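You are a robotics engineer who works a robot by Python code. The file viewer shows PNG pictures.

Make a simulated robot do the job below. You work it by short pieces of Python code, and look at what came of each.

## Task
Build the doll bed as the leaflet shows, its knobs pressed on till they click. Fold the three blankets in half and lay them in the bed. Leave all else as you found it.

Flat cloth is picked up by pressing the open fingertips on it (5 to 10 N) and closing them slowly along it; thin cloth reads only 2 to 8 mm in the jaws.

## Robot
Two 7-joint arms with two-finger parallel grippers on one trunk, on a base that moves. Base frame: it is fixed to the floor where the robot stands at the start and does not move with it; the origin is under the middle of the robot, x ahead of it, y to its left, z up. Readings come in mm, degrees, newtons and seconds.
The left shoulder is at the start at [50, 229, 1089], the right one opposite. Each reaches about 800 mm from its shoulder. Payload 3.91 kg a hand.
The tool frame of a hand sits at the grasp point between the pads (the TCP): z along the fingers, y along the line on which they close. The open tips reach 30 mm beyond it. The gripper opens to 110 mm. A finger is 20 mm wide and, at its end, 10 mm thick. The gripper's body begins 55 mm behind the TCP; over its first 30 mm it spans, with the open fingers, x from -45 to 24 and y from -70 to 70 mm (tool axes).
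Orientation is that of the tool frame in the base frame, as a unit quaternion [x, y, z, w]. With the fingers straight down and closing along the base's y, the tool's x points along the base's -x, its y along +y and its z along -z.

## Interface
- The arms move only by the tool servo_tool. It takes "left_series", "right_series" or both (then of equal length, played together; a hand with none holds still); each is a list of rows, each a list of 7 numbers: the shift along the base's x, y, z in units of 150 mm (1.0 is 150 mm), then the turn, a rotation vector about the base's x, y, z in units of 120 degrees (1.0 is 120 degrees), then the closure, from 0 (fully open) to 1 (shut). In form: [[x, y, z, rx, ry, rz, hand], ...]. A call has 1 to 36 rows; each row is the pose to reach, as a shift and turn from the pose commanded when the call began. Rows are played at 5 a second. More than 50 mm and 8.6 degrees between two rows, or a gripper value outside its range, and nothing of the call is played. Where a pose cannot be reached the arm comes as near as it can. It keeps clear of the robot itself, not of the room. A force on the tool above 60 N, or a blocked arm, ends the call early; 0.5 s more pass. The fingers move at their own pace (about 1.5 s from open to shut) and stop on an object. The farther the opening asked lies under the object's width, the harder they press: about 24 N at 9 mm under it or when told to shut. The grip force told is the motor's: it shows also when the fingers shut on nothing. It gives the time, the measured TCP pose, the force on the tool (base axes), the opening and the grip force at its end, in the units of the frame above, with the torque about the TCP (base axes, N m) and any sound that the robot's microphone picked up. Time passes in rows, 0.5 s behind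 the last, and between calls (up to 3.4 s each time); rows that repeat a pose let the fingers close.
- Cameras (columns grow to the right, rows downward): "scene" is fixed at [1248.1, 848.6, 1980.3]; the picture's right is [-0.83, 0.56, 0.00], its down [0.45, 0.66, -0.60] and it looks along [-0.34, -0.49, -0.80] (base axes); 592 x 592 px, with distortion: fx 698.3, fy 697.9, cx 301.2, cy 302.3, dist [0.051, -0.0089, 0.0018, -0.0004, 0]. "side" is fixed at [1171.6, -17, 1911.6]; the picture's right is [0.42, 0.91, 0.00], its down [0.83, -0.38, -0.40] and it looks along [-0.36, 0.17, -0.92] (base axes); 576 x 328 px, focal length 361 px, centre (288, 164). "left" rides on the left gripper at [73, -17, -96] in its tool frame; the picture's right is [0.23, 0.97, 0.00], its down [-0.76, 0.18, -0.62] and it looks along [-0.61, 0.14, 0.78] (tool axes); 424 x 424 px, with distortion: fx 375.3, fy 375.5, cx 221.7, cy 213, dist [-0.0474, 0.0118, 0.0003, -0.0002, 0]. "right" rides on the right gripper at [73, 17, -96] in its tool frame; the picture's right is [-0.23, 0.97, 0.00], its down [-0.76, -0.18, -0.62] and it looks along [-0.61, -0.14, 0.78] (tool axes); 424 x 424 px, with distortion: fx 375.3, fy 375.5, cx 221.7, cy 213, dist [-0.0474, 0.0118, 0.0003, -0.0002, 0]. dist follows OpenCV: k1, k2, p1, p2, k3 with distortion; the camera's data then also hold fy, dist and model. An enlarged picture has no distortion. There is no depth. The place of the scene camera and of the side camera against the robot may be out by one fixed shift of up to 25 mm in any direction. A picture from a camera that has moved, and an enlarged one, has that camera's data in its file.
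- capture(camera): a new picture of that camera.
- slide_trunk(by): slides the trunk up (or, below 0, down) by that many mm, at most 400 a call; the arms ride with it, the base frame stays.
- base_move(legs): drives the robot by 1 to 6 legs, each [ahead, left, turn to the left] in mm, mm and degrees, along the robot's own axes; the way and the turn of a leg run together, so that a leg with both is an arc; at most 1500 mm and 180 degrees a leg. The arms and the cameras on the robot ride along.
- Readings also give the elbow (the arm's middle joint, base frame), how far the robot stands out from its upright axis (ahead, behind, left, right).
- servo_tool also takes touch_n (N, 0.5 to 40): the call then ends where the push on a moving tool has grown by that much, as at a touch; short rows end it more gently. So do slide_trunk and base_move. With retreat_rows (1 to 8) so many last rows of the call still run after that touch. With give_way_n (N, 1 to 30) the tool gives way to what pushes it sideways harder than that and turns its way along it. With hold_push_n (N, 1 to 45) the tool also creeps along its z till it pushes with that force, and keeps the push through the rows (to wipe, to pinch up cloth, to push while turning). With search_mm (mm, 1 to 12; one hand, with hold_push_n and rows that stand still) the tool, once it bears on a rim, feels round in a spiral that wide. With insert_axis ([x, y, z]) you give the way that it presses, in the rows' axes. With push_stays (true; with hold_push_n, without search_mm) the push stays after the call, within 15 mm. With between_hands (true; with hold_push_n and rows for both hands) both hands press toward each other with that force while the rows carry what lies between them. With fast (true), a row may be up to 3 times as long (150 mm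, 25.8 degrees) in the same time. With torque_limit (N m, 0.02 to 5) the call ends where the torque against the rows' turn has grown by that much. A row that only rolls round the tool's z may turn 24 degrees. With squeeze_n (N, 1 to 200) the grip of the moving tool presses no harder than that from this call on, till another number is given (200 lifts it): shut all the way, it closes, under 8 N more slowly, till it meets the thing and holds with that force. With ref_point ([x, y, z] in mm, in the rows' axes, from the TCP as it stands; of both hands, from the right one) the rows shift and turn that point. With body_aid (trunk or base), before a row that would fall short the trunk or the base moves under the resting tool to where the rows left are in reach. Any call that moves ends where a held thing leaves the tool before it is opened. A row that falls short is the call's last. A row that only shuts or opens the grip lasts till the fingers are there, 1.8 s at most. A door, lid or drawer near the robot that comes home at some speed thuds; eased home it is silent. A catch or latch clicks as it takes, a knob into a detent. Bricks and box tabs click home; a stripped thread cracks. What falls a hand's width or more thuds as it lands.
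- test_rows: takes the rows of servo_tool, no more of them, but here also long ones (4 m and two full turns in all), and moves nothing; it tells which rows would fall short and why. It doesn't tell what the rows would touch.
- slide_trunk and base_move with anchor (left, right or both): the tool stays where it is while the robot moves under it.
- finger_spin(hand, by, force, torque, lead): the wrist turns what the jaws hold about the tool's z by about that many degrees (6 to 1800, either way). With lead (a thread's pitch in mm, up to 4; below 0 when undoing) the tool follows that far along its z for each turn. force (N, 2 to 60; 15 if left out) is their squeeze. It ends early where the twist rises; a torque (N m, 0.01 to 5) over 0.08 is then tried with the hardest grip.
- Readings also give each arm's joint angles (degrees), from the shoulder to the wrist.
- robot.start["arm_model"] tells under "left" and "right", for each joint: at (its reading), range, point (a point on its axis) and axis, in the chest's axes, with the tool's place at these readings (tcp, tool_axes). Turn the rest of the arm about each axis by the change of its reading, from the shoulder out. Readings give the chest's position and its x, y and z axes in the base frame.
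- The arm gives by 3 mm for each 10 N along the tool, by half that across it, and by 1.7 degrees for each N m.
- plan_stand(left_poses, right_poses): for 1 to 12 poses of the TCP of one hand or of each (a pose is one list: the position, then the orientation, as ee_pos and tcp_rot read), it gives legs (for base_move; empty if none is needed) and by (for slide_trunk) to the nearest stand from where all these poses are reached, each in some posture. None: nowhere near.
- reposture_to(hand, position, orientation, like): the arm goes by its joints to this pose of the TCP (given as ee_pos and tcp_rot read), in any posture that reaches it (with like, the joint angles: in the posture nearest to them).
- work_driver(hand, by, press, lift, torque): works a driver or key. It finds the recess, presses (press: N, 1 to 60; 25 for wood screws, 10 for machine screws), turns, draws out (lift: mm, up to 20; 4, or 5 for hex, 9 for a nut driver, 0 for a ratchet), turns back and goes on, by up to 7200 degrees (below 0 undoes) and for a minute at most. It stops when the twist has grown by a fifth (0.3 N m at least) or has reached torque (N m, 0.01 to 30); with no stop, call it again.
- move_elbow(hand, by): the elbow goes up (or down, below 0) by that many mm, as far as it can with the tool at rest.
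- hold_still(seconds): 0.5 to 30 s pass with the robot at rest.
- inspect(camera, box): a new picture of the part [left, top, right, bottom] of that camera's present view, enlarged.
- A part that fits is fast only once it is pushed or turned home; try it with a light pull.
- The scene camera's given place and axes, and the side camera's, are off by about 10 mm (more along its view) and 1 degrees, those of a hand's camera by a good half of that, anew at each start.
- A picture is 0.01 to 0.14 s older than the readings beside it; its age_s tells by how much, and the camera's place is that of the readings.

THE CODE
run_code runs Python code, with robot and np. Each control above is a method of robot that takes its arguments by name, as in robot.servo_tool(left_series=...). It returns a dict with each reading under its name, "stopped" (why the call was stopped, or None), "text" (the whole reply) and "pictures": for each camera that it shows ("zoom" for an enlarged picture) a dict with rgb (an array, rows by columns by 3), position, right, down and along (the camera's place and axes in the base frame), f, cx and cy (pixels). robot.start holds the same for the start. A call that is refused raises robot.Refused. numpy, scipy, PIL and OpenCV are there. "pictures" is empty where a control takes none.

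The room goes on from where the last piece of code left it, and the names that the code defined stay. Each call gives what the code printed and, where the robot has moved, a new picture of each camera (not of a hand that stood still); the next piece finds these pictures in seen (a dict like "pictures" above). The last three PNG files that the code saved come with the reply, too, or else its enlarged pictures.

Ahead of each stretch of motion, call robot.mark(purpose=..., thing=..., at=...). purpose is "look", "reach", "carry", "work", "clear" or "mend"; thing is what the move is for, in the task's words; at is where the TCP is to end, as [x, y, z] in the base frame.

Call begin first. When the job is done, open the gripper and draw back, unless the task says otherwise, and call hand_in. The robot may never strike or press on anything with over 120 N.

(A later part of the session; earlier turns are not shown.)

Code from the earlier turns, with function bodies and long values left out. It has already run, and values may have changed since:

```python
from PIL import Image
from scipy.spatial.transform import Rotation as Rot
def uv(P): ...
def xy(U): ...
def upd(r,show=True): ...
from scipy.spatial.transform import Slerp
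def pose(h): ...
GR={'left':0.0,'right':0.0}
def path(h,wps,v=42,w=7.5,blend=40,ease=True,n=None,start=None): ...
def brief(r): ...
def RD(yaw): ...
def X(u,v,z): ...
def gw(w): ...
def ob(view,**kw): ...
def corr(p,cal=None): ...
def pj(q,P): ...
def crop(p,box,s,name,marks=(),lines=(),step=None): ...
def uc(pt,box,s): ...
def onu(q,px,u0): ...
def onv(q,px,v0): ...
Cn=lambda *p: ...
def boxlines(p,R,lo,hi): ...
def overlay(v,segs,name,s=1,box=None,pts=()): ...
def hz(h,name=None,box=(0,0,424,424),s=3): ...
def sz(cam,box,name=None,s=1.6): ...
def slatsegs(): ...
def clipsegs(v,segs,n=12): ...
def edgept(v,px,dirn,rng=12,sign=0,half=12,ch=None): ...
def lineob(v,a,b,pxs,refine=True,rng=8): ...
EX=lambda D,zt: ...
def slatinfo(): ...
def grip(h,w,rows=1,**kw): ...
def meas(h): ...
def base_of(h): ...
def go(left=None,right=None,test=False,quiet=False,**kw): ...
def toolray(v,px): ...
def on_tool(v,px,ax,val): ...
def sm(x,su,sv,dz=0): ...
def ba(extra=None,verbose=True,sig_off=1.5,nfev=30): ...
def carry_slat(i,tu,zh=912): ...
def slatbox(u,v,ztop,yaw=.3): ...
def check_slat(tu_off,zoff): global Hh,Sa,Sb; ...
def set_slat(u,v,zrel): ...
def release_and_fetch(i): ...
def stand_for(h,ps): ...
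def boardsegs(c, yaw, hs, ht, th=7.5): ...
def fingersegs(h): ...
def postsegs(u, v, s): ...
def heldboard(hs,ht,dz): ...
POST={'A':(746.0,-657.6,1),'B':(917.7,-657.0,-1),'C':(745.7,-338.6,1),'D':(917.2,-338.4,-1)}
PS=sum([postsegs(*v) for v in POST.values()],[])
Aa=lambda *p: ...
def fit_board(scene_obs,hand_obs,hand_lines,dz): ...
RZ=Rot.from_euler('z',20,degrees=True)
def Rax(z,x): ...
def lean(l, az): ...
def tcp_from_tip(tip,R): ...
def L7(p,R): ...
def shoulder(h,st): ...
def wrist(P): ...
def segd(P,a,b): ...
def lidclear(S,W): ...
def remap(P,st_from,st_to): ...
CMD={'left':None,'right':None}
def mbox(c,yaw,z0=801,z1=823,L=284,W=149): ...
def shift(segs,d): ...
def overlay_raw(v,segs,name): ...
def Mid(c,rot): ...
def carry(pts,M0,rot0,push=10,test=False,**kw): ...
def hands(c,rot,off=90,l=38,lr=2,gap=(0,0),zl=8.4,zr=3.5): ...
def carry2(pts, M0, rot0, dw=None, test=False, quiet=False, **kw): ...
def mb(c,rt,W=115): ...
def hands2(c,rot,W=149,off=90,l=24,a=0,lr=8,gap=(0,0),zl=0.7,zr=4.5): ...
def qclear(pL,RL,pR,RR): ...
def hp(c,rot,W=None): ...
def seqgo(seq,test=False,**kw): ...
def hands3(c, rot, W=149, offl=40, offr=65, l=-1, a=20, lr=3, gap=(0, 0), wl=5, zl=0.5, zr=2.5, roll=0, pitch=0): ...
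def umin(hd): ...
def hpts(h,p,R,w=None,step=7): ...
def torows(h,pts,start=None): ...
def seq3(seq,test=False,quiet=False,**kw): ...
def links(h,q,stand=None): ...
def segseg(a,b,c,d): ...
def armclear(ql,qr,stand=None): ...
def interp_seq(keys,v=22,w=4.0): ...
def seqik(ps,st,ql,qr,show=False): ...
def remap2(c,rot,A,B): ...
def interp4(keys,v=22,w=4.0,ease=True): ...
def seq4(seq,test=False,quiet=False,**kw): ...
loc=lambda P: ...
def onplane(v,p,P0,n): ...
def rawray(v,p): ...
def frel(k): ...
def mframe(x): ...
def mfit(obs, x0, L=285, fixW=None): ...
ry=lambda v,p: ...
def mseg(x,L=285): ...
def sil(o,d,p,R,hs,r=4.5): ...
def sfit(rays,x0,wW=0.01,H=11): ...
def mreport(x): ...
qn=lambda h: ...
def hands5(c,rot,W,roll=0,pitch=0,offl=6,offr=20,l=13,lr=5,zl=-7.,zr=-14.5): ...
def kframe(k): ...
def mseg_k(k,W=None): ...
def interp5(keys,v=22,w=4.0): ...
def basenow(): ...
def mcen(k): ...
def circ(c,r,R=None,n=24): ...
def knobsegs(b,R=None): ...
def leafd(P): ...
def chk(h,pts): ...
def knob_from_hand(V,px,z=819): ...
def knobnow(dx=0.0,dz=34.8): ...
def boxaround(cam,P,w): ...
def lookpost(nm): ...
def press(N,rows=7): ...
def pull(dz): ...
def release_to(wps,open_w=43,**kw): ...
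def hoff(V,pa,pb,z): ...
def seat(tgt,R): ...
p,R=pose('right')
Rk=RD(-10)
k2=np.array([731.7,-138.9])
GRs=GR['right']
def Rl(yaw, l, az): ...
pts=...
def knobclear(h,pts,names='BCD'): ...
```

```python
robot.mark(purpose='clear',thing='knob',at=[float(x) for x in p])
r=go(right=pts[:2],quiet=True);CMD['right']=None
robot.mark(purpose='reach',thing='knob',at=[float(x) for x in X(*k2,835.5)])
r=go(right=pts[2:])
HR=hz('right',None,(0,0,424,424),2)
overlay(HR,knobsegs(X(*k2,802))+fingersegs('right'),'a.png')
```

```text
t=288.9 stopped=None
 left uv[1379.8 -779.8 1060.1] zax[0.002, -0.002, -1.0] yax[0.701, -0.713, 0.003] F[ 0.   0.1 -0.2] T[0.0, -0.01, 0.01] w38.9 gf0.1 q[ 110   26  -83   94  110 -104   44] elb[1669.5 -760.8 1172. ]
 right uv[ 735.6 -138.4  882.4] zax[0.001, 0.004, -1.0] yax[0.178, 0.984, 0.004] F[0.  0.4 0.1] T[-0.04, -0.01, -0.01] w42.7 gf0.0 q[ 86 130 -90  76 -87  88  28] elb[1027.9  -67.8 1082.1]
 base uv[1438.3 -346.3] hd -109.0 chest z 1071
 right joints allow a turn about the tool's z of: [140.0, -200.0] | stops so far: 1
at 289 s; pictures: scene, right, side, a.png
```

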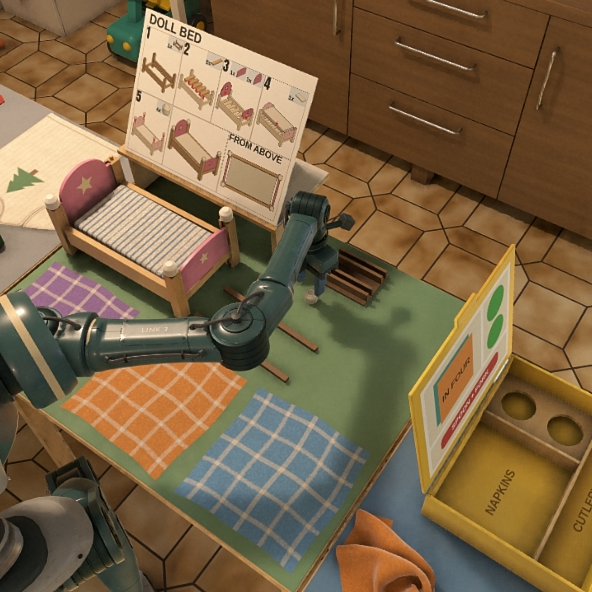

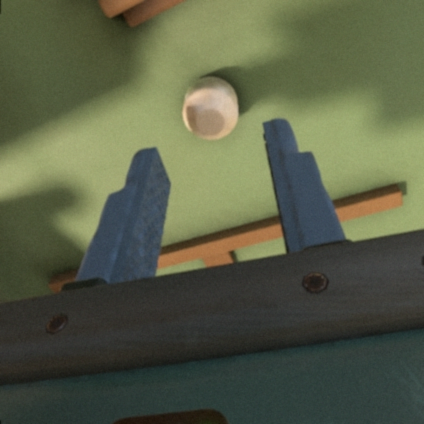

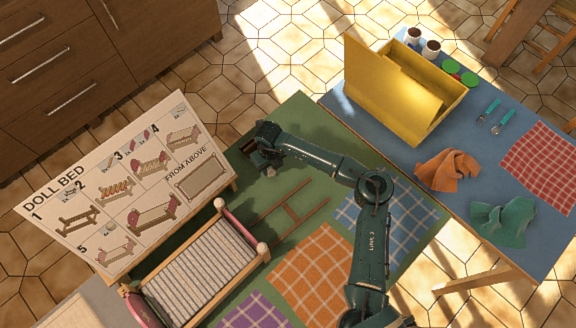

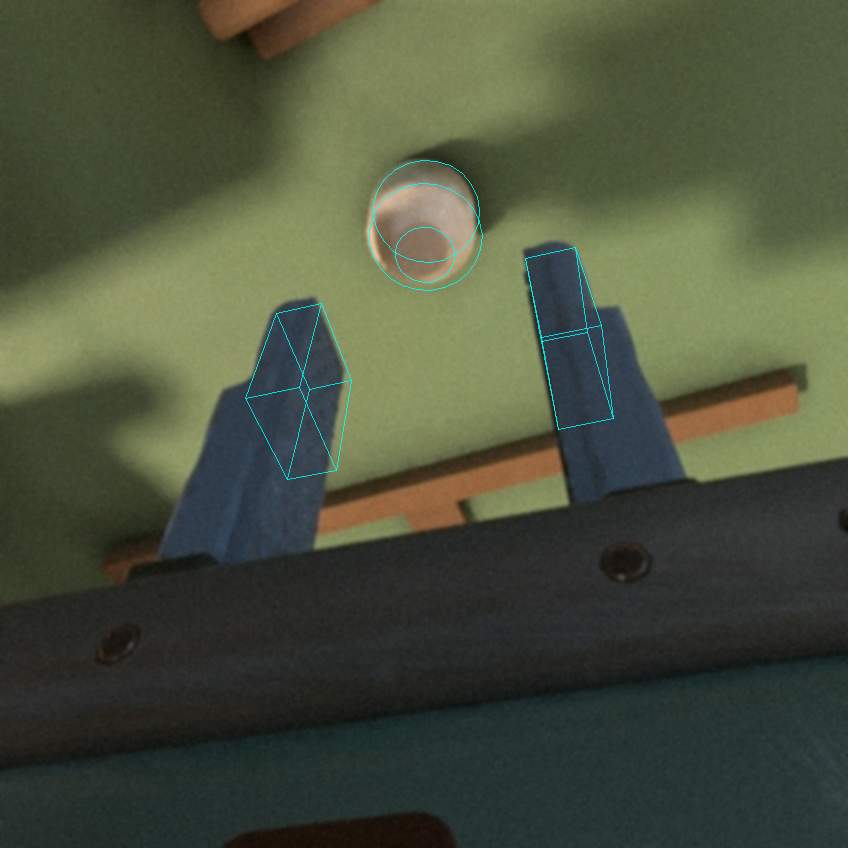

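```python
kk=knob_from_hand(HR,(421,231));print(kk)
R=Rk
T_=X(kk[0],kk[1],835.5)+R.apply([-2.5,0.4,0]);print(uv(T_))
p,_=pose('right')
robot.mark(purpose='reach',thing='knob',at=[float(x) for x in T_])
pts=[(np.array([*(p[:2]+(T_[:2]-p[:2])*s),z]),R,gw(43)) for s,z in((.6,871),(1,855),(1,842),(1,835.5))]+[(T_,R,gw(43)),(T_,R,1.0)]
r=go(right=pts)
```

```text
[ 728.9 -138.8  819. ]
[ 731.4 -138.9  835.5]
t=290.8 stopped=None
 left uv[1379.8 -779.8 1060.1] zax[0.002, -0.002, -1.0] yax[0.701, -0.713, 0.003] F[-0.1 -0.1  0. ] T[0.03, -0.03, 0.01] w38.9 gf0.0 q[ 110   26  -83   94  110 -104   44] elb[1668.6 -760.6 1172. ]
 right uv[ 731.6 -139.3  835.1] zax[0.002, 0.001, -1.0] yax[0.178, 0.984, 0.002] F[ 0.1 -0.   0. ] T[0.0, 0.02, 0.0] w25.2 gf23.9 q[ 91 128 -99  74 -89  83  27] elb[1022.1  -71.8 1064.1]
 base uv[1438.3 -346.3] hd -109.0 chest z 1071
 right joints allow a turn about the tool's z of: [140.0, -200.0] | stops so far: 1
at 291 s; pictures: scene, right, side
```

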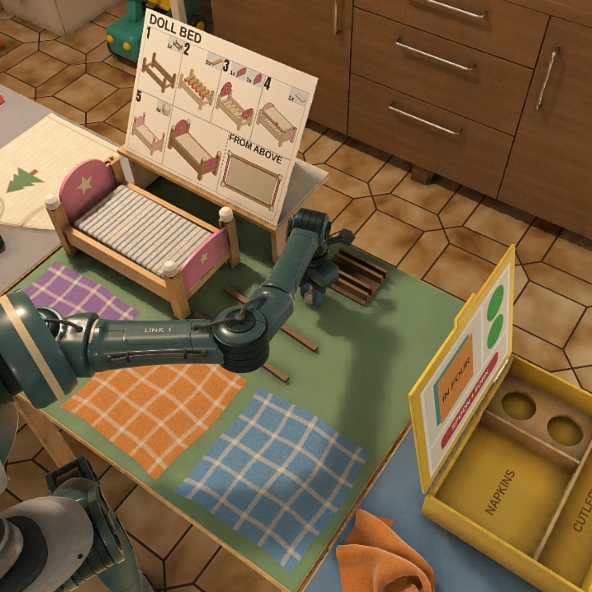

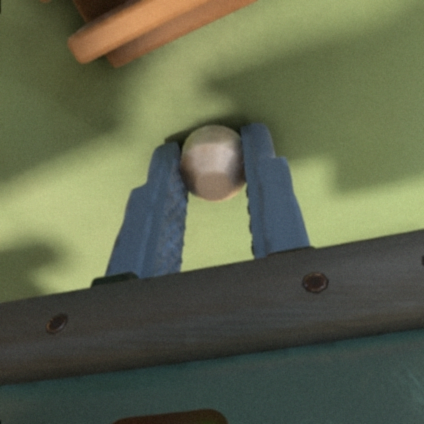

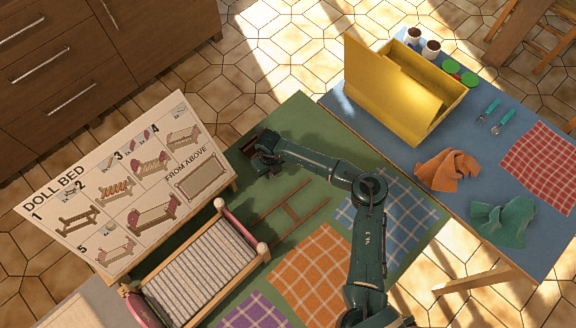

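```python
p,R=pose('right');A_=np.array(POST['A'][:2])+[0,-2]
for yaw in (0,-10,-20,10):
    print(yaw,chk('right',[(X(*A_,z),RD(yaw),gw(43)) for z in (1010,965)]))
RA=RD(0)
pts=path('right',[(p+[0,0,50],R,1.0),(X(795,-255,1000),Rl(-5,8,0),1.0),(X(805,-380,1015),Rl(-3,8,0),1.0),(X(765,-600,1025),RA,1.0),(X(*(A_+[3,0]),1012),RA,1.0)],blend=[30,60,60,30])
print(len(pts),chk('right',pts),knobclear('right',pts))
r=go(right=pts+[(X(*A_,990),RA,1.0),(X(*A_,960),RA,1.0)],test=True)
```

```text
0 18
-10 20
-20 19
10 14
17 31 31.7
19 every row is in reach
at 291 s; pictures: scene, side
```

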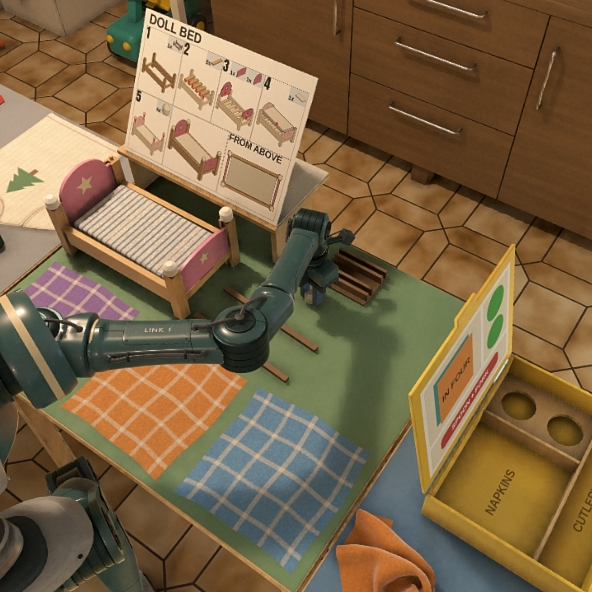

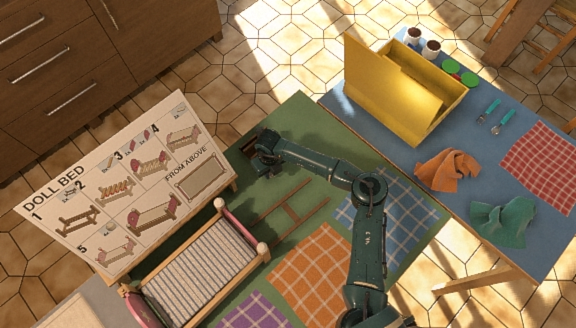

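```python
robot.mark(purpose='carry',thing='knob',at=[float(x) for x in X(*A_,1012)])
r=go(right=pts)
HG=hz('right',None,(110,20,330,240),2.2);overlay(HG,knobnow()+PS,'a.png')
```

```text
t=295.0 stopped=None
 left uv[1379.8 -779.8 1060.2] zax[0.002, -0.002, -1.0] yax[0.701, -0.713, 0.003] F[ 0.2 -0.1 -0.3] T[0.0, 0.02, 0.01] w38.9 gf0.0 q[ 110   26  -83   94  109 -104   45] elb[1668.5 -760.4 1170.7]
 right uv[ 749.4 -660.5 1012.3] zax[-0.006, -0.001, -1.0] yax[-0.007, 1.0, -0.001] F[0.5 0.4 0. ] T[-0.06, 0.04, 0.0] w25.2 gf23.3 q[  97   53  -70   42 -108  110   57] elb[ 918.8 -431.4 1103. ]
 base uv[1438.3 -346.3] hd -109.0 chest z 1071
 right joints allow a turn about the tool's z of: [110.0, -230.0] | stops so far: 1
at 295 s; pictures: scene, right, side, a.png
```

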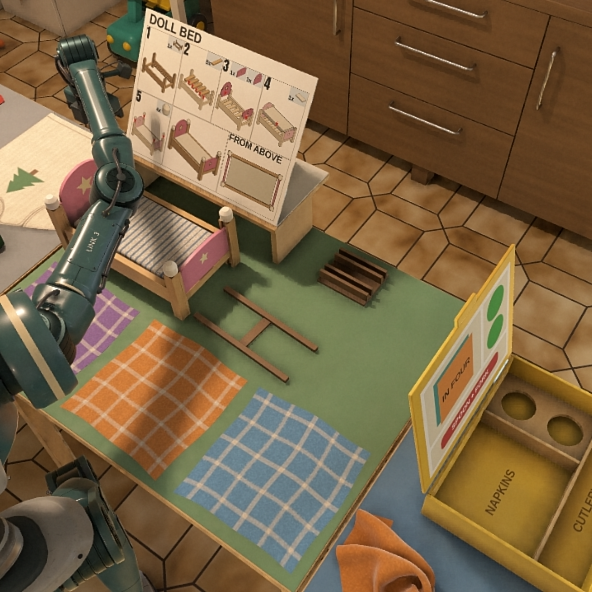

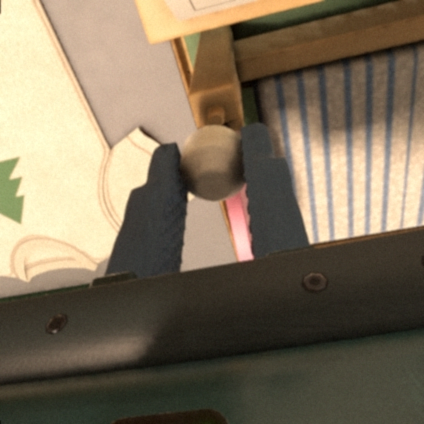

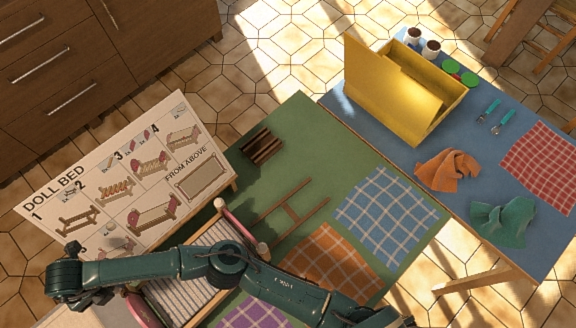

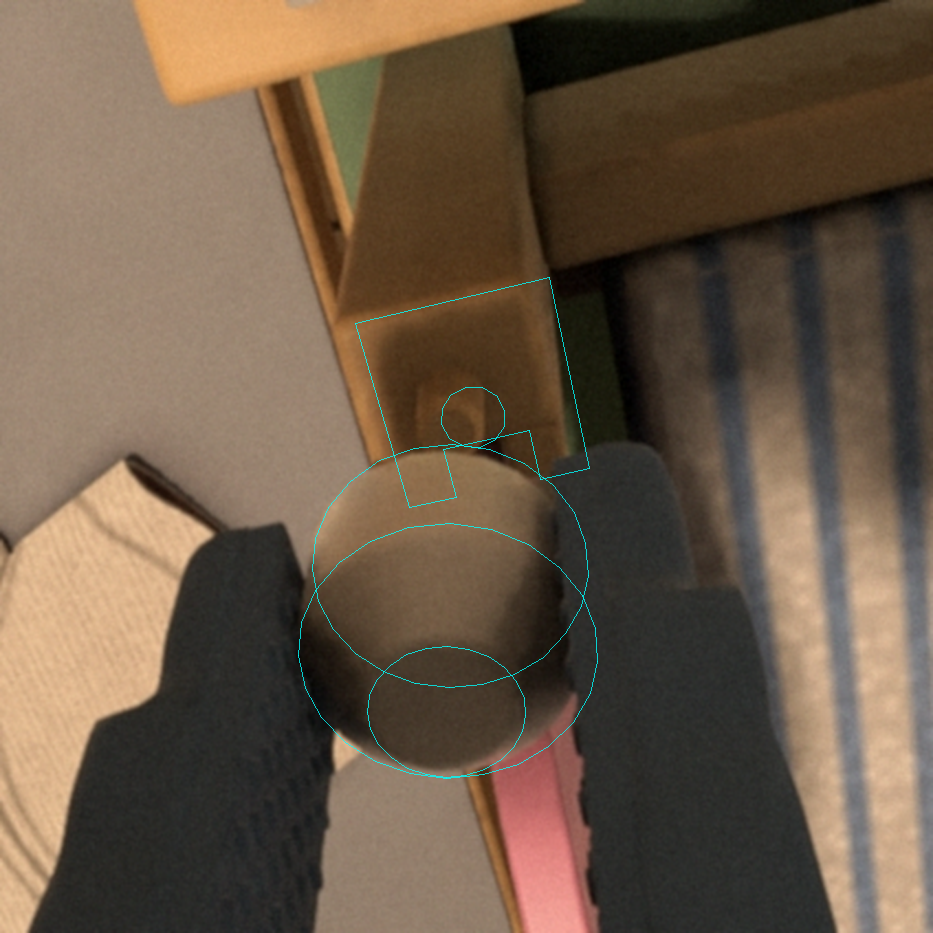

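```python
acc=[]
for i in range(4):
    Z=hz('right',None,(170,60,270,160),2.2);acc.append(Z['rgb'].astype(float))
m=np.mean(acc,0);Z['rgb']=np.clip((m-25)*2.3,0,255).astype(np.uint8)
overlay(Z,knobnow()+PS,'a.png');Image.fromarray(Z['rgb']).save('b.png')
```

```text
at 295 s; pictures: a.png, b.png
```

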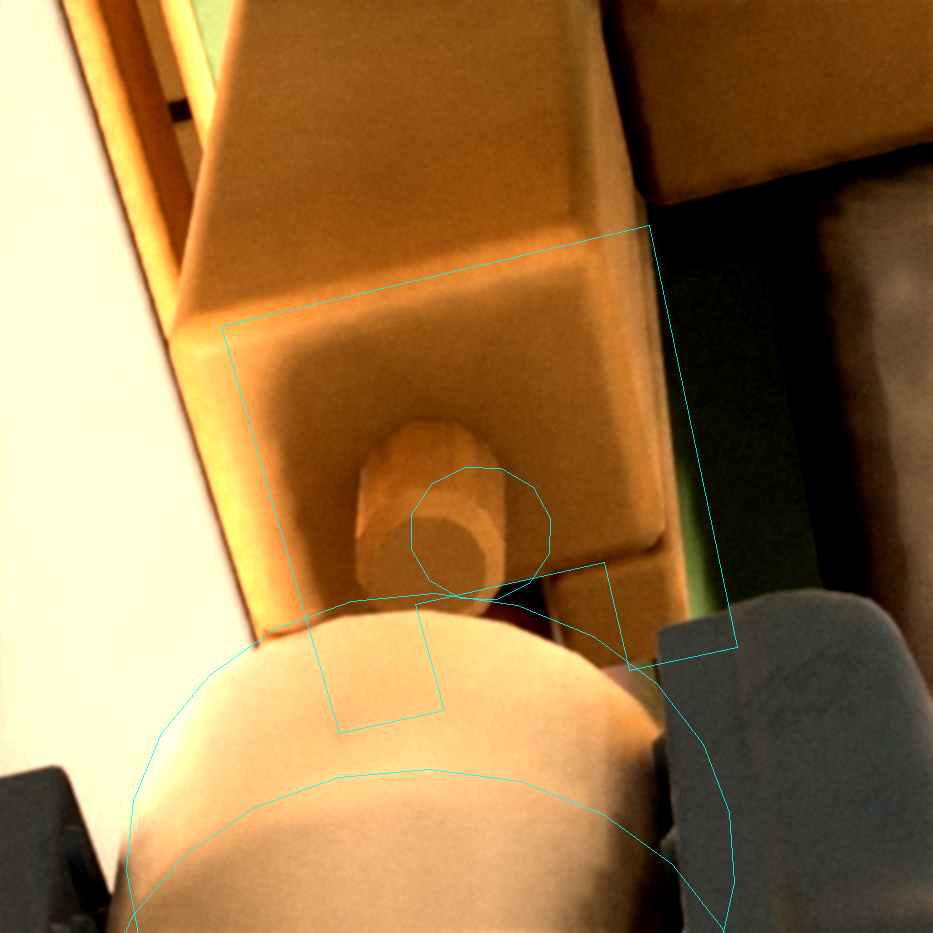

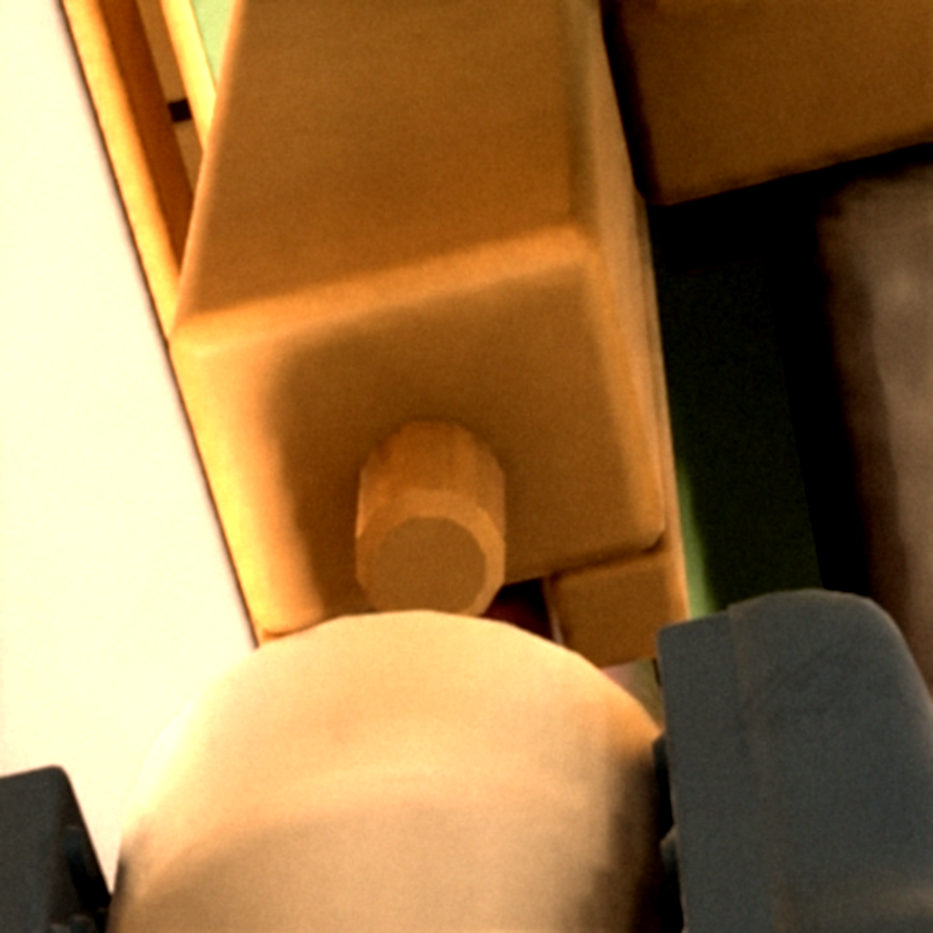

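```python
dp=hoff(Z,(430,550),(481,532),948.4);dk=hoff(Z,(418,878),(430,868),977)
print(dp,dk)
tgt=np.array(POST['A'][:2])+0.9*(dp-dk);print(tgt)
def seat(tgt,R):
    robot.mark(purpose='work',thing='knob',at=[float(x) for x in X(*tgt,974)])
    p,R0=pose('right');sl=Slerp([0,1],Rot.concatenate([R0,R]));z0=p[2];c=uv(p)[:2]
    zs=[z for z in (1007,1001,995,990,986,983,980,977,974) if z<z0-2]
    r_=[(X(*(c+(tgt-c)*min(1,(i+1)/2)),z),sl(min(1,(i+1)/2)),1.0) for i,z in enumerate(zs)]
    r=go(right=r_,touch_n=5);return r
r=seat(tgt,RD(0))
```

```text
[ 0.4 -2.8] [ 0.4 -0.7]
[ 746.  -659.5]
t=297.2 stopped=stopped in row 8 (right hand): the force on the tool changed by as much as was asked; the commanded pose now lies on the row's line, as far along as the tool got
 left uv[1379.9 -779.8 1060.1] zax[0.002, -0.002, -1.0] yax[0.701, -0.713, 0.003] F[ 0.2  0.  -0.4] T[0.0, 0.01, 0.01] w38.9 gf0.0 q[ 110   26  -83   94  109 -104   45] elb[1668.5 -760.4 1170.7]
 right uv[ 746.3 -658.7  985.3] zax[0.006, -0.003, -1.0] yax[0.003, 1.0, -0.003] F[0.3 0.2 0.5] T[-0.02, 0.02, 0.0] w25.2 gf23.7 q[  94   55  -69   43 -106  108   58] elb[ 915.5 -426.  1089.9]
 base uv[1438.3 -346.3] hd -109.0 chest z 1071
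 right joints allow a turn about the tool's z of: [110.0, -230.0] | stops so far: 1 | stopped in row 8 (right hand): the force on the tool changed by as much as was asked; the commanded pose now lies on the row's line, as far along as the tool got
at 297 s; pictures: scene, right, side
```

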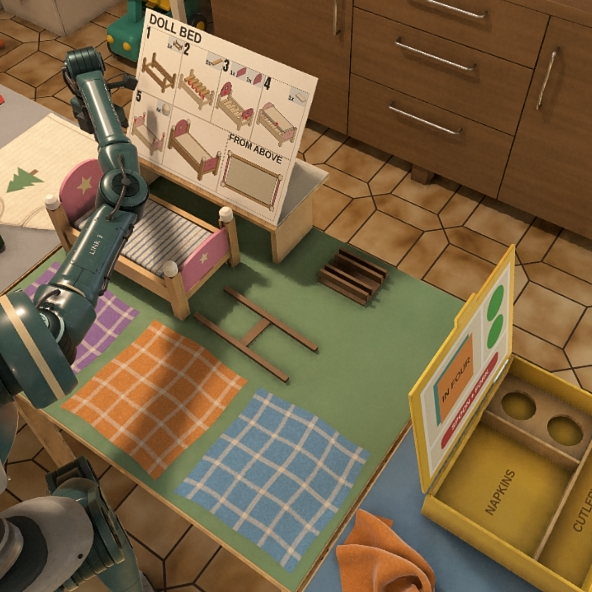

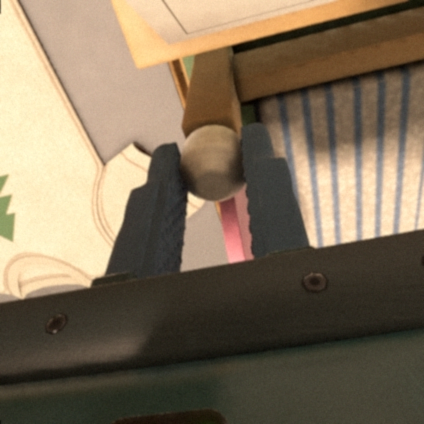

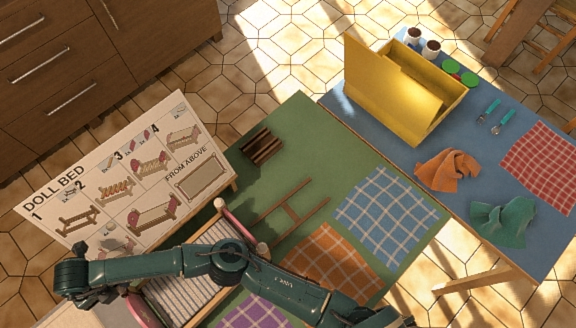

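```python
acc=[]
for i in range(4):
    Z=hz('right',None,(150,70,280,200),2.2);acc.append(Z['rgb'].astype(float))
m=np.mean(acc,0);Z['rgb']=np.clip((m-25)*2.0,0,255).astype(np.uint8)
overlay(Z,knobnow()+PS,'a.png')
A,B=lookpost('A')
```

```text
at 297 s; pictures: a.png, pa.png, pb.png
```

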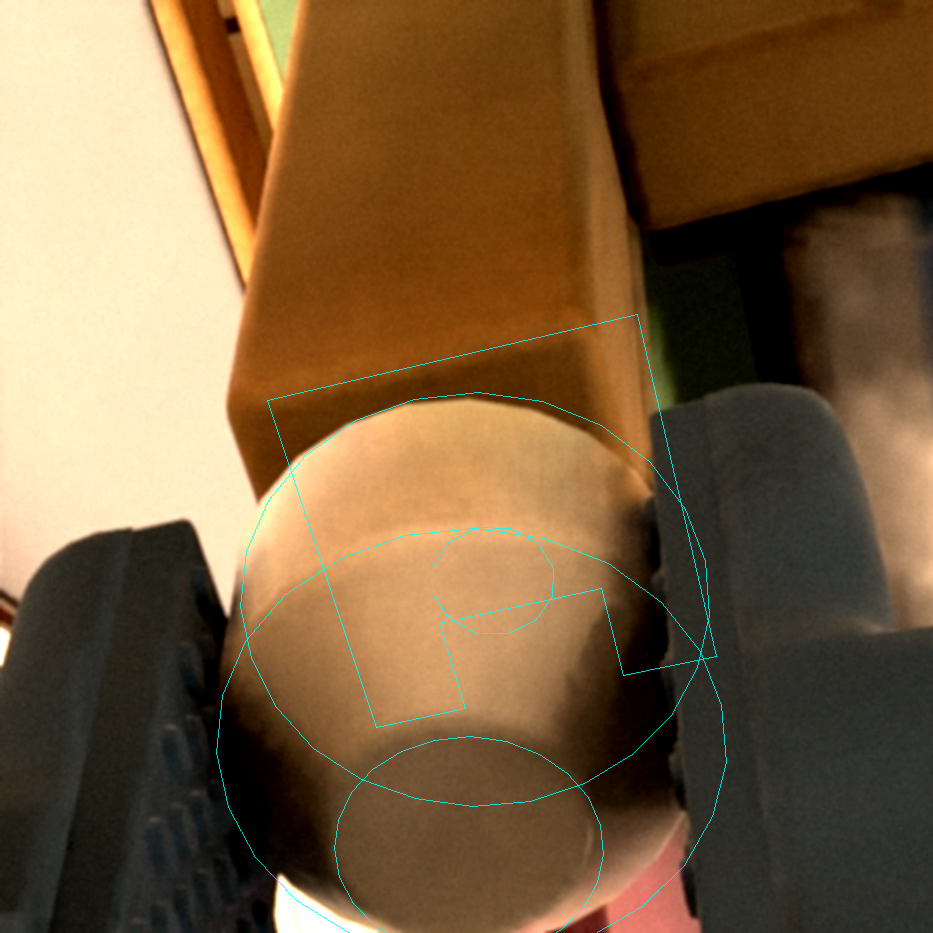

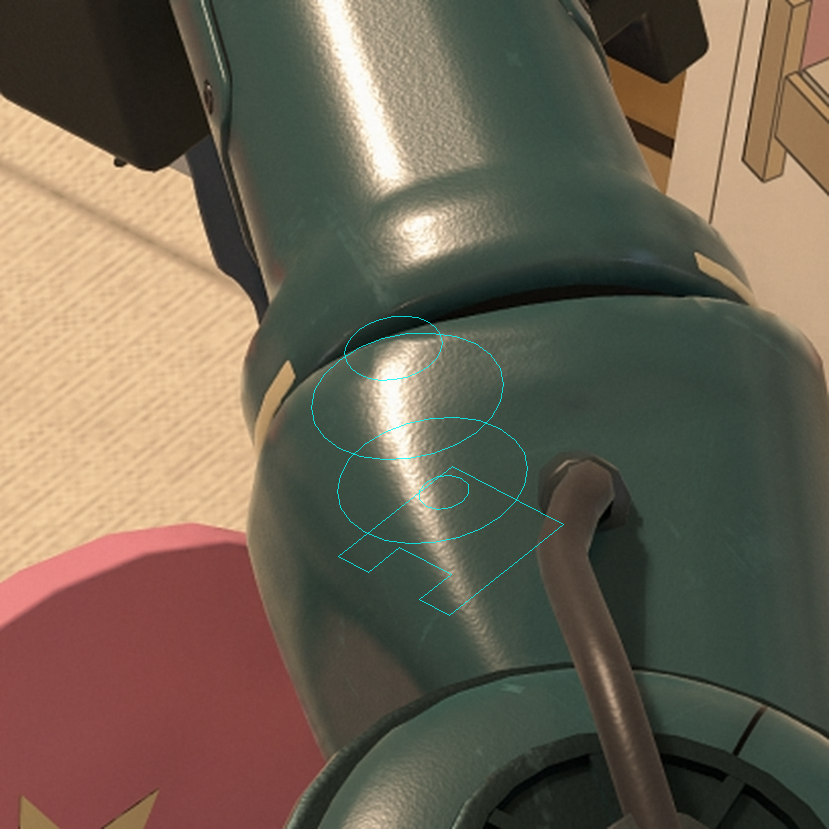

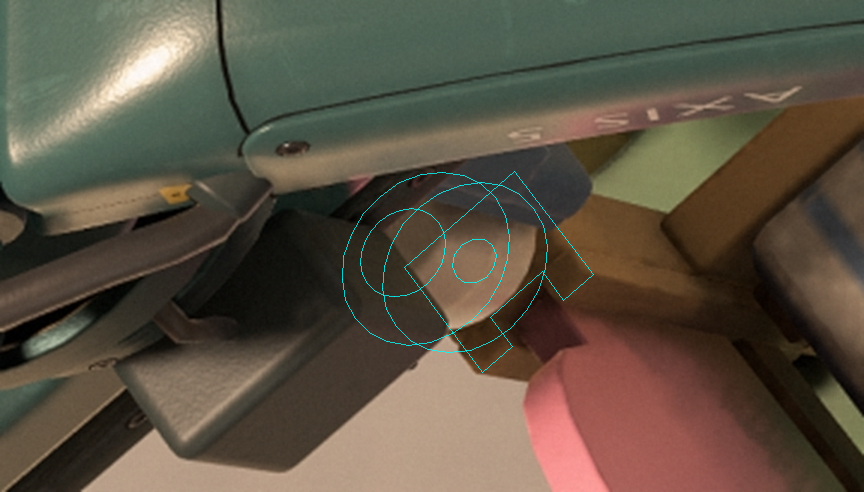

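```python
dp1=hoff(Z,(228,403),(268,401),939);dp2=hoff(Z,(597,318),(637,315),939);dk=hoff(Z,(467,604),(475,600),950)
print(dp1,dp2,dk)
p,R=pose('right');kb=uv(p+R.apply([0,0,34.8]));print(kb, kb[:2]+dk, np.array(POST['A'][:2])+(dp1+dp2)/2)
```

```text
[-0.5 -2.4] [-0.4 -2.4] [ 0.1 -0.5]
[ 746.5 -658.8  950.5] [ 746.7 -659.3] [ 745.6 -660. ]
at 297 s; pictures: none, as the robot has not moved
```

```python
p,R=pose('right');c=uv(p)[:2];tgt=c+np.array([-1.9,-0.8])
robot.mark(purpose='work',thing='knob',at=[float(x) for x in X(*tgt,976)])
CMD['right']=None
r=go(right=[(X(*tgt,z),RD(0),1.0) for z in (986.5,984,981.5,979,976.5,974)],touch_n=5)
```

```text
t=298.6 stopped=stopped in row 4 (right hand): the force on the tool changed by as much as was asked; the commanded pose now lies on the row's line, as far along as the tool got
 left uv[1379.9 -779.8 1060.1] zax[0.002, -0.002, -1.0] yax[0.701, -0.713, 0.003] F[ 0.4 -0.5 -0.2] T[0.04, 0.06, 0.01] w38.9 gf0.0 q[ 110   26  -83   94  109 -104   44] elb[1668.5 -760.4 1170.7]
 right uv[ 744.1 -659.   985.2] zax[0.001, 0.004, -1.0] yax[0.003, 1.0, 0.004] F[0.5 0.1 0.7] T[0.0, 0.05, 0.0] w25.2 gf23.8 q[  94   54  -69   42 -107  108   57] elb[ 916.8 -428.4 1090.9]
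 base uv[1438.3 -346.3] hd -109.0 chest z 1071
 right joints allow a turn about the tool's z of: [110.0, -230.0] | stops so far: 1 | stopped in row 4 (right hand): the force on the tool changed by as much as was asked; the commanded pose now lies on the row's line, as far along as the tool got
at 299 s; pictures: scene, side
```

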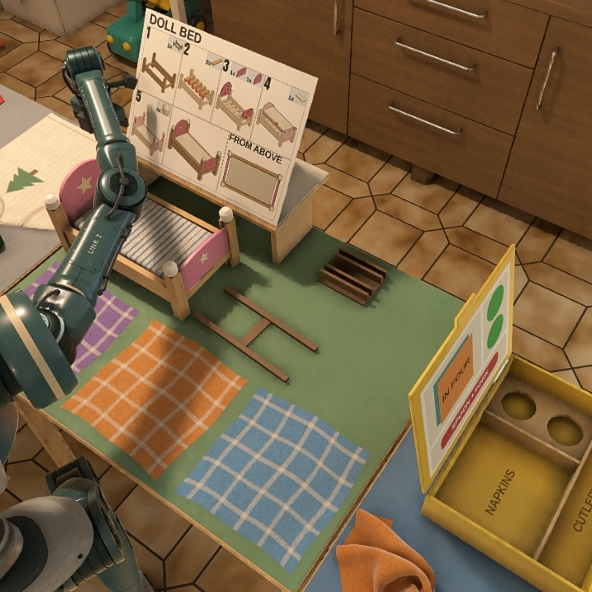

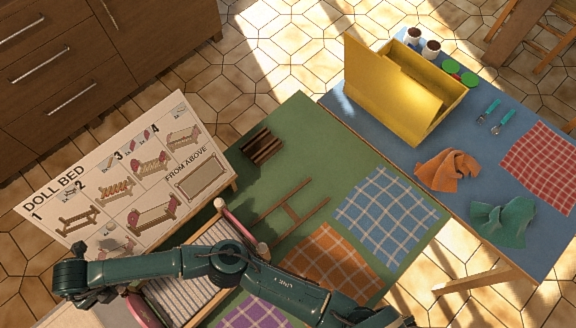

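```python
acc=[]
for i in range(4):
    Z2=hz('right',None,(150,70,280,200),2.2);acc.append(Z2['rgb'].astype(float))
m=np.mean(acc,0);Z2['rgb']=np.clip((m-25)*2.0,0,255).astype(np.uint8)
overlay(Z2,knobnow()+PS,'a.png')
c=X(746,-658,962)
acc=[]
for i in range(4):
    B=sz('side',boxaround('side',c,60),None,1.8);acc.append(B['rgb'].astype(float))
B['rgb']=np.clip((np.mean(acc,0)-10)*1.7,0,255).astype(np.uint8);Image.fromarray(B['rgb']).save('b.png')
W=hz('right','c.png',(0,0,424,424),2)
```

```text
at 299 s; pictures: a.png, b.png, c.png
```

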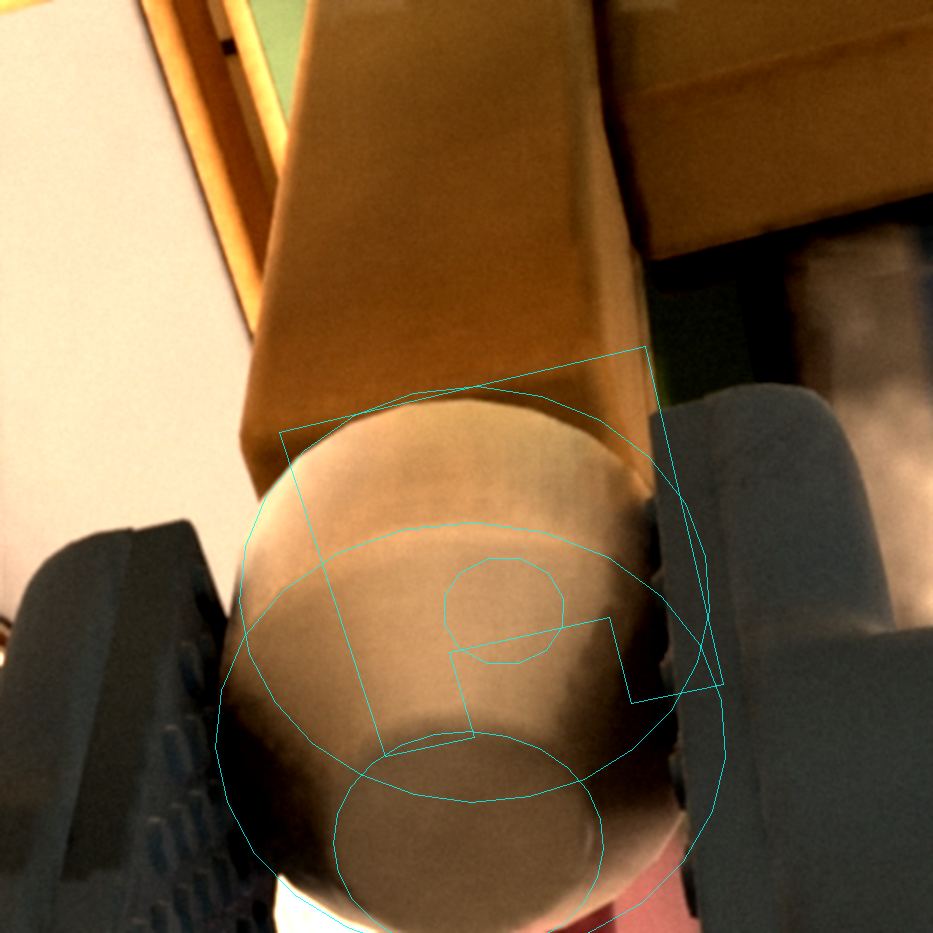

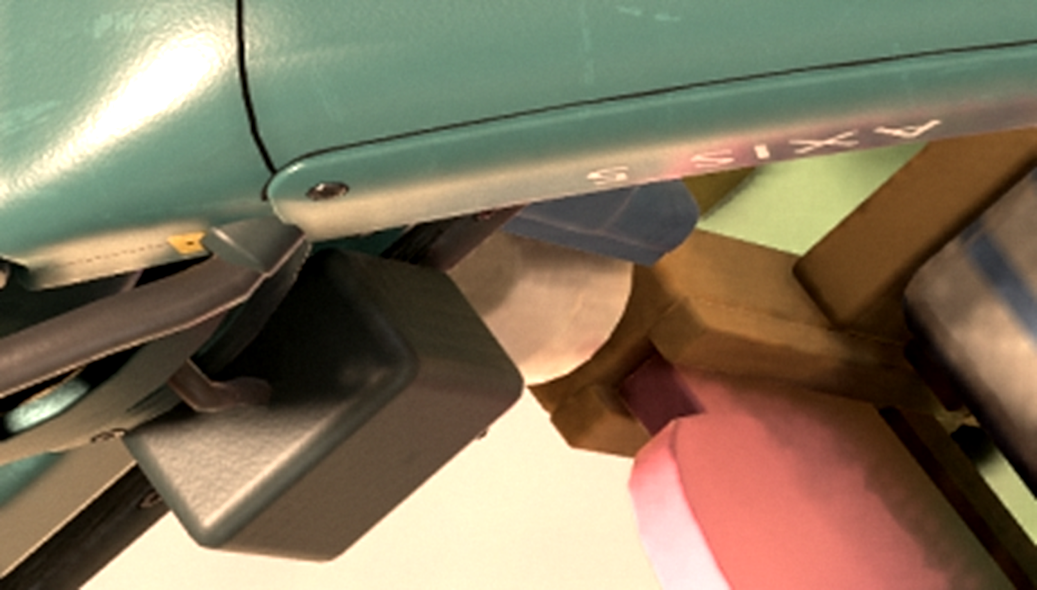

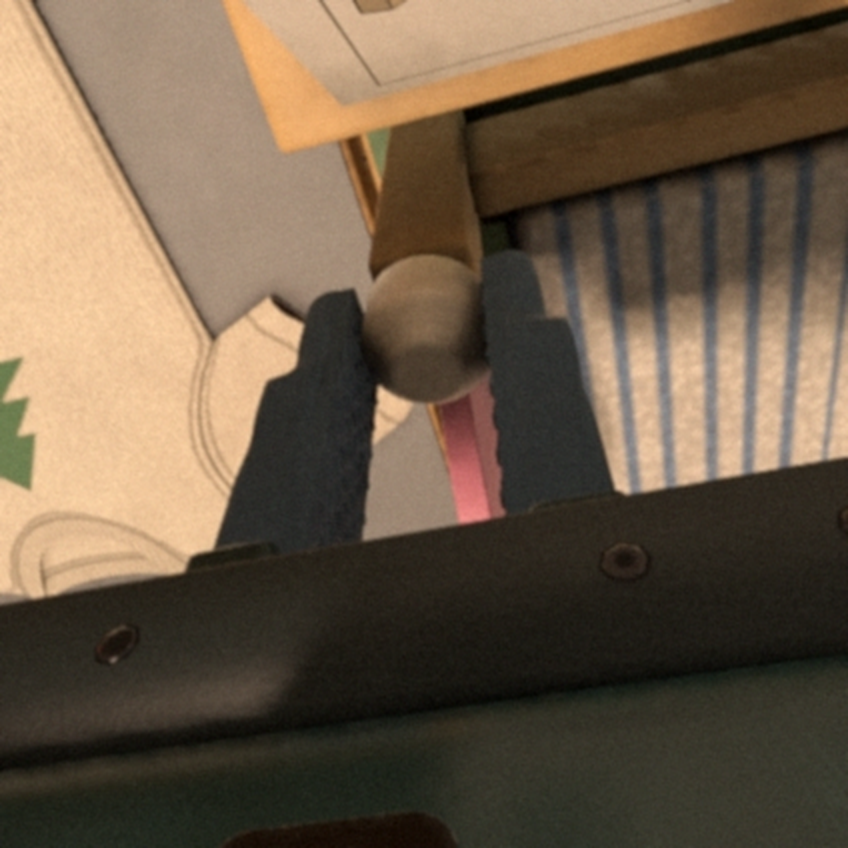

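```python
tgt=np.array([746.4,-660.4])
robot.mark(purpose='work',thing='knob',at=[float(x) for x in X(*tgt,976)])
CMD['right']=None
r=go(right=[(X(*tgt,z),RD(0),1.0) for z in (986.5,984,981.5,979,976.5,974)],touch_n=4)
if uv(pose('right')[0])[2]>982:
    r=robot.servo_tool(right_series=[[0,0,0,0,0,0,1.0]]*5,hold_push_n=10,search_mm=3);upd(r,False);brief(r);CMD['right']=None
```

```text
t=299.8 stopped=stopped in row 4 (right hand): the force on the tool changed by as much as was asked; the commanded pose now lies on the row's line, as far along as the tool got
 left uv[1379.9 -779.8 1060.1] zax[0.002, -0.002, -1.0] yax[0.701, -0.713, 0.003] F[ 0.3 -0.3 -0.4] T[0.04, 0.05, 0.02] w38.9 gf0.1 q[ 110   26  -83   94  109 -104   45] elb[1668.5 -760.4 1170.7]
 right uv[ 747.6 -661.2  985.3] zax[-0.007, -0.003, -1.0] yax[-0.005, 1.0, -0.003] F[0.4 0.6 0.3] T[-0.02, 0.0, 0.0] w25.2 gf24.2 q[  93   55  -69   44 -106  107   58] elb[ 916.6 -426.2 1090. ]
 base uv[1438.3 -346.3] hd -109.0 chest z 1071
 right joints allow a turn about the tool's z of: [110.0, -230.0] | stops so far: 1 | stopped in row 4 (right hand): the force on the tool changed by as much as was asked; the commanded pose now lies on the row's line, as far along as the tool got
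t=308.0 stopped=stopped in row 5 (right hand): it sank and bears again, or is held from two sides; the commanded pose is now the measured one
 left uv[1379.8 -780.  1060.1] zax[0.0, -0.002, -1.0] yax[0.701, -0.713, 0.002] F[ 0.5 -0.5 -0.1] T[0.06, 0.08, 0.01] w38.9 gf0.1 q[ 110   26  -83   94  109 -104   44] elb[1668.5 -760.4 1170.7]
 right uv[ 748.  -658.5  977. ] zax[-0.009, -0.029, -1.0] yax[-0.007, 1.0, -0.029] F[ 0.1 -2.8  0.7] T[-0.12, -0.06, 0.0] w25.2 gf24.1 q[  91   57  -68   48 -105  106   59] elb[ 911.2 -413.8 1083. ]
 base uv[1438.4 -346.1] hd -109.1 chest z 1071
 right joints allow a turn about the tool's z of: [110.0, -230.0] | the right tool went since the first touch: [-0.4, 1.7, 0.4] | stops so far: 1 | stopped in row 5 (right hand): it sank and bears again, or is held from two sides; the commanded pose is now the measured one
at 308 s; pictures: scene, right, side
```

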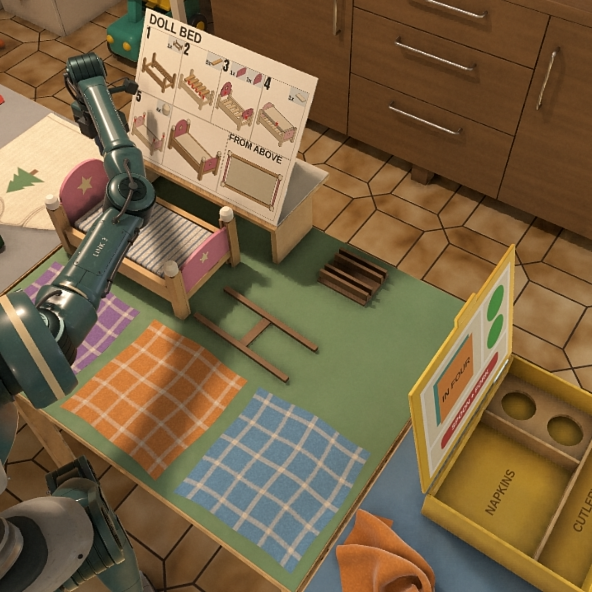

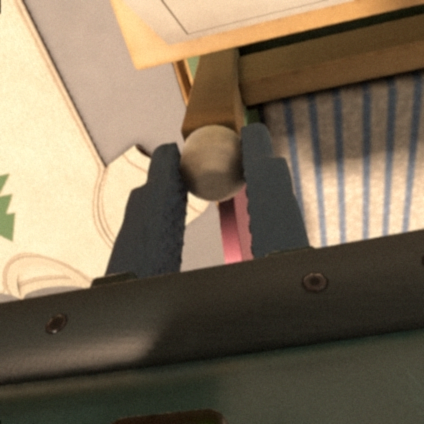

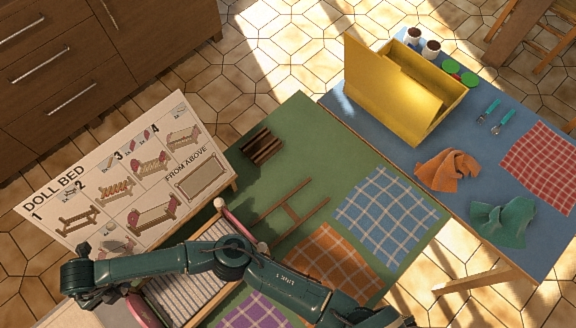

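```python
CMD['right']=None
r=go(right=[(X(747.6,-659.8,977.3),RD(0),1.0)])
r=press(26)
```

```text
t=308.4 stopped=None
 left uv[1379.7 -780.1 1060.1] zax[0.002, -0.002, -1.0] yax[0.701, -0.713, 0.003] F[ 0.4 -0.5  0.1] T[0.05, 0.06, 0.01] w38.9 gf0.0 q[ 110   26  -83   94  109 -104   45] elb[1668.5 -760.4 1170.7]
 right uv[ 748.1 -659.2  976.9] zax[0.004, -0.003, -1.0] yax[0.001, 1.0, -0.003] F[-0.7 -2.2 -0.3] T[-0.07, -0.03, 0.0] w25.2 gf24.2 q[  92   56  -69   45 -106  107   59] elb[ 913.8 -421.9 1084.9]
 base uv[1438.3 -346.3] hd -109.0 chest z 1071
 right joints allow a turn about the tool's z of: [110.0, -230.0] | stops so far: 1
t=310.1 stopped=None
 left uv[1381.3 -779.2 1060.6] zax[0.0, -0.002, -1.0] yax[0.701, -0.713, 0.002] F[ 0.3 -0.3 -0.4] T[0.05, 0.05, 0.01] w38.9 gf0.0 q[ 110   26  -83   94  109 -104   45] elb[1668.5 -760.4 1170.7]
 right uv[ 748.8 -659.7  967.9] zax[-0.002, -0.01, -1.0] yax[-0.001, 1.0, -0.01] F[-0.7 -3.9 17.2] T[0.05, 0.08, -0.04] w25.4 gf23.7 q[  90   56  -68   46 -105  105   59] elb[ 912.6 -419.3 1079.9]
 base uv[1438.3 -346.3] hd -109.0 chest z 1071
 right joints allow a turn about the tool's z of: [110.0, -230.0] | heard: snap | stops so far: 1
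at 310 s; pictures: scene, right, side
```

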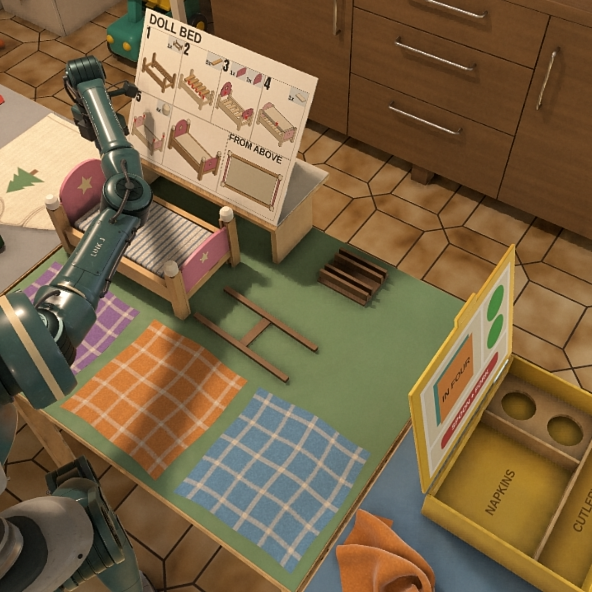

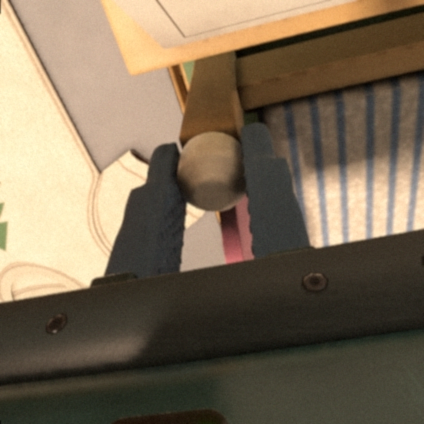

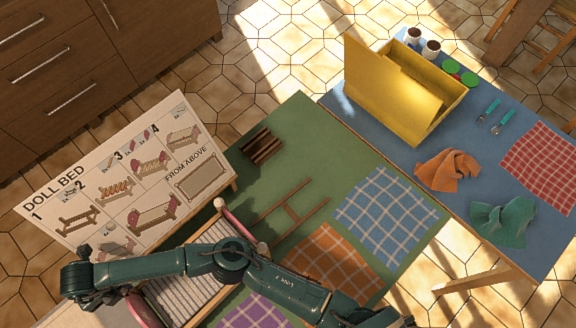

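```python
r=pull(11.5)
```

```text
t=311.0 stopped=None
 left uv[1379.7 -779.8 1060.6] zax[0.002, -0.002, -1.0] yax[0.701, -0.713, 0.003] F[ 0.5 -0.6  0. ] T[0.07, 0.08, 0.02] w38.9 gf0.2 q[ 110   26  -83   94  109 -104   44] elb[1668.5 -760.4 1170.7]
 right uv[ 748.1 -659.6  967.8] zax[0.002, -0.002, -1.0] yax[-0.001, 1.0, -0.002] F[ 1.8 -2.9 -3.3] T[-0.13, 0.06, -0.03] w25.2 gf24.1 q[  91   56  -68   46 -105  106   59] elb[ 913.5 -419.8 1081. ]
 base uv[1438.3 -346.3] hd -109.0 chest z 1071
 right joints allow a turn about the tool's z of: [110.0, -230.0] | stops so far: 1
None
at 311 s; pictures: scene, side
```

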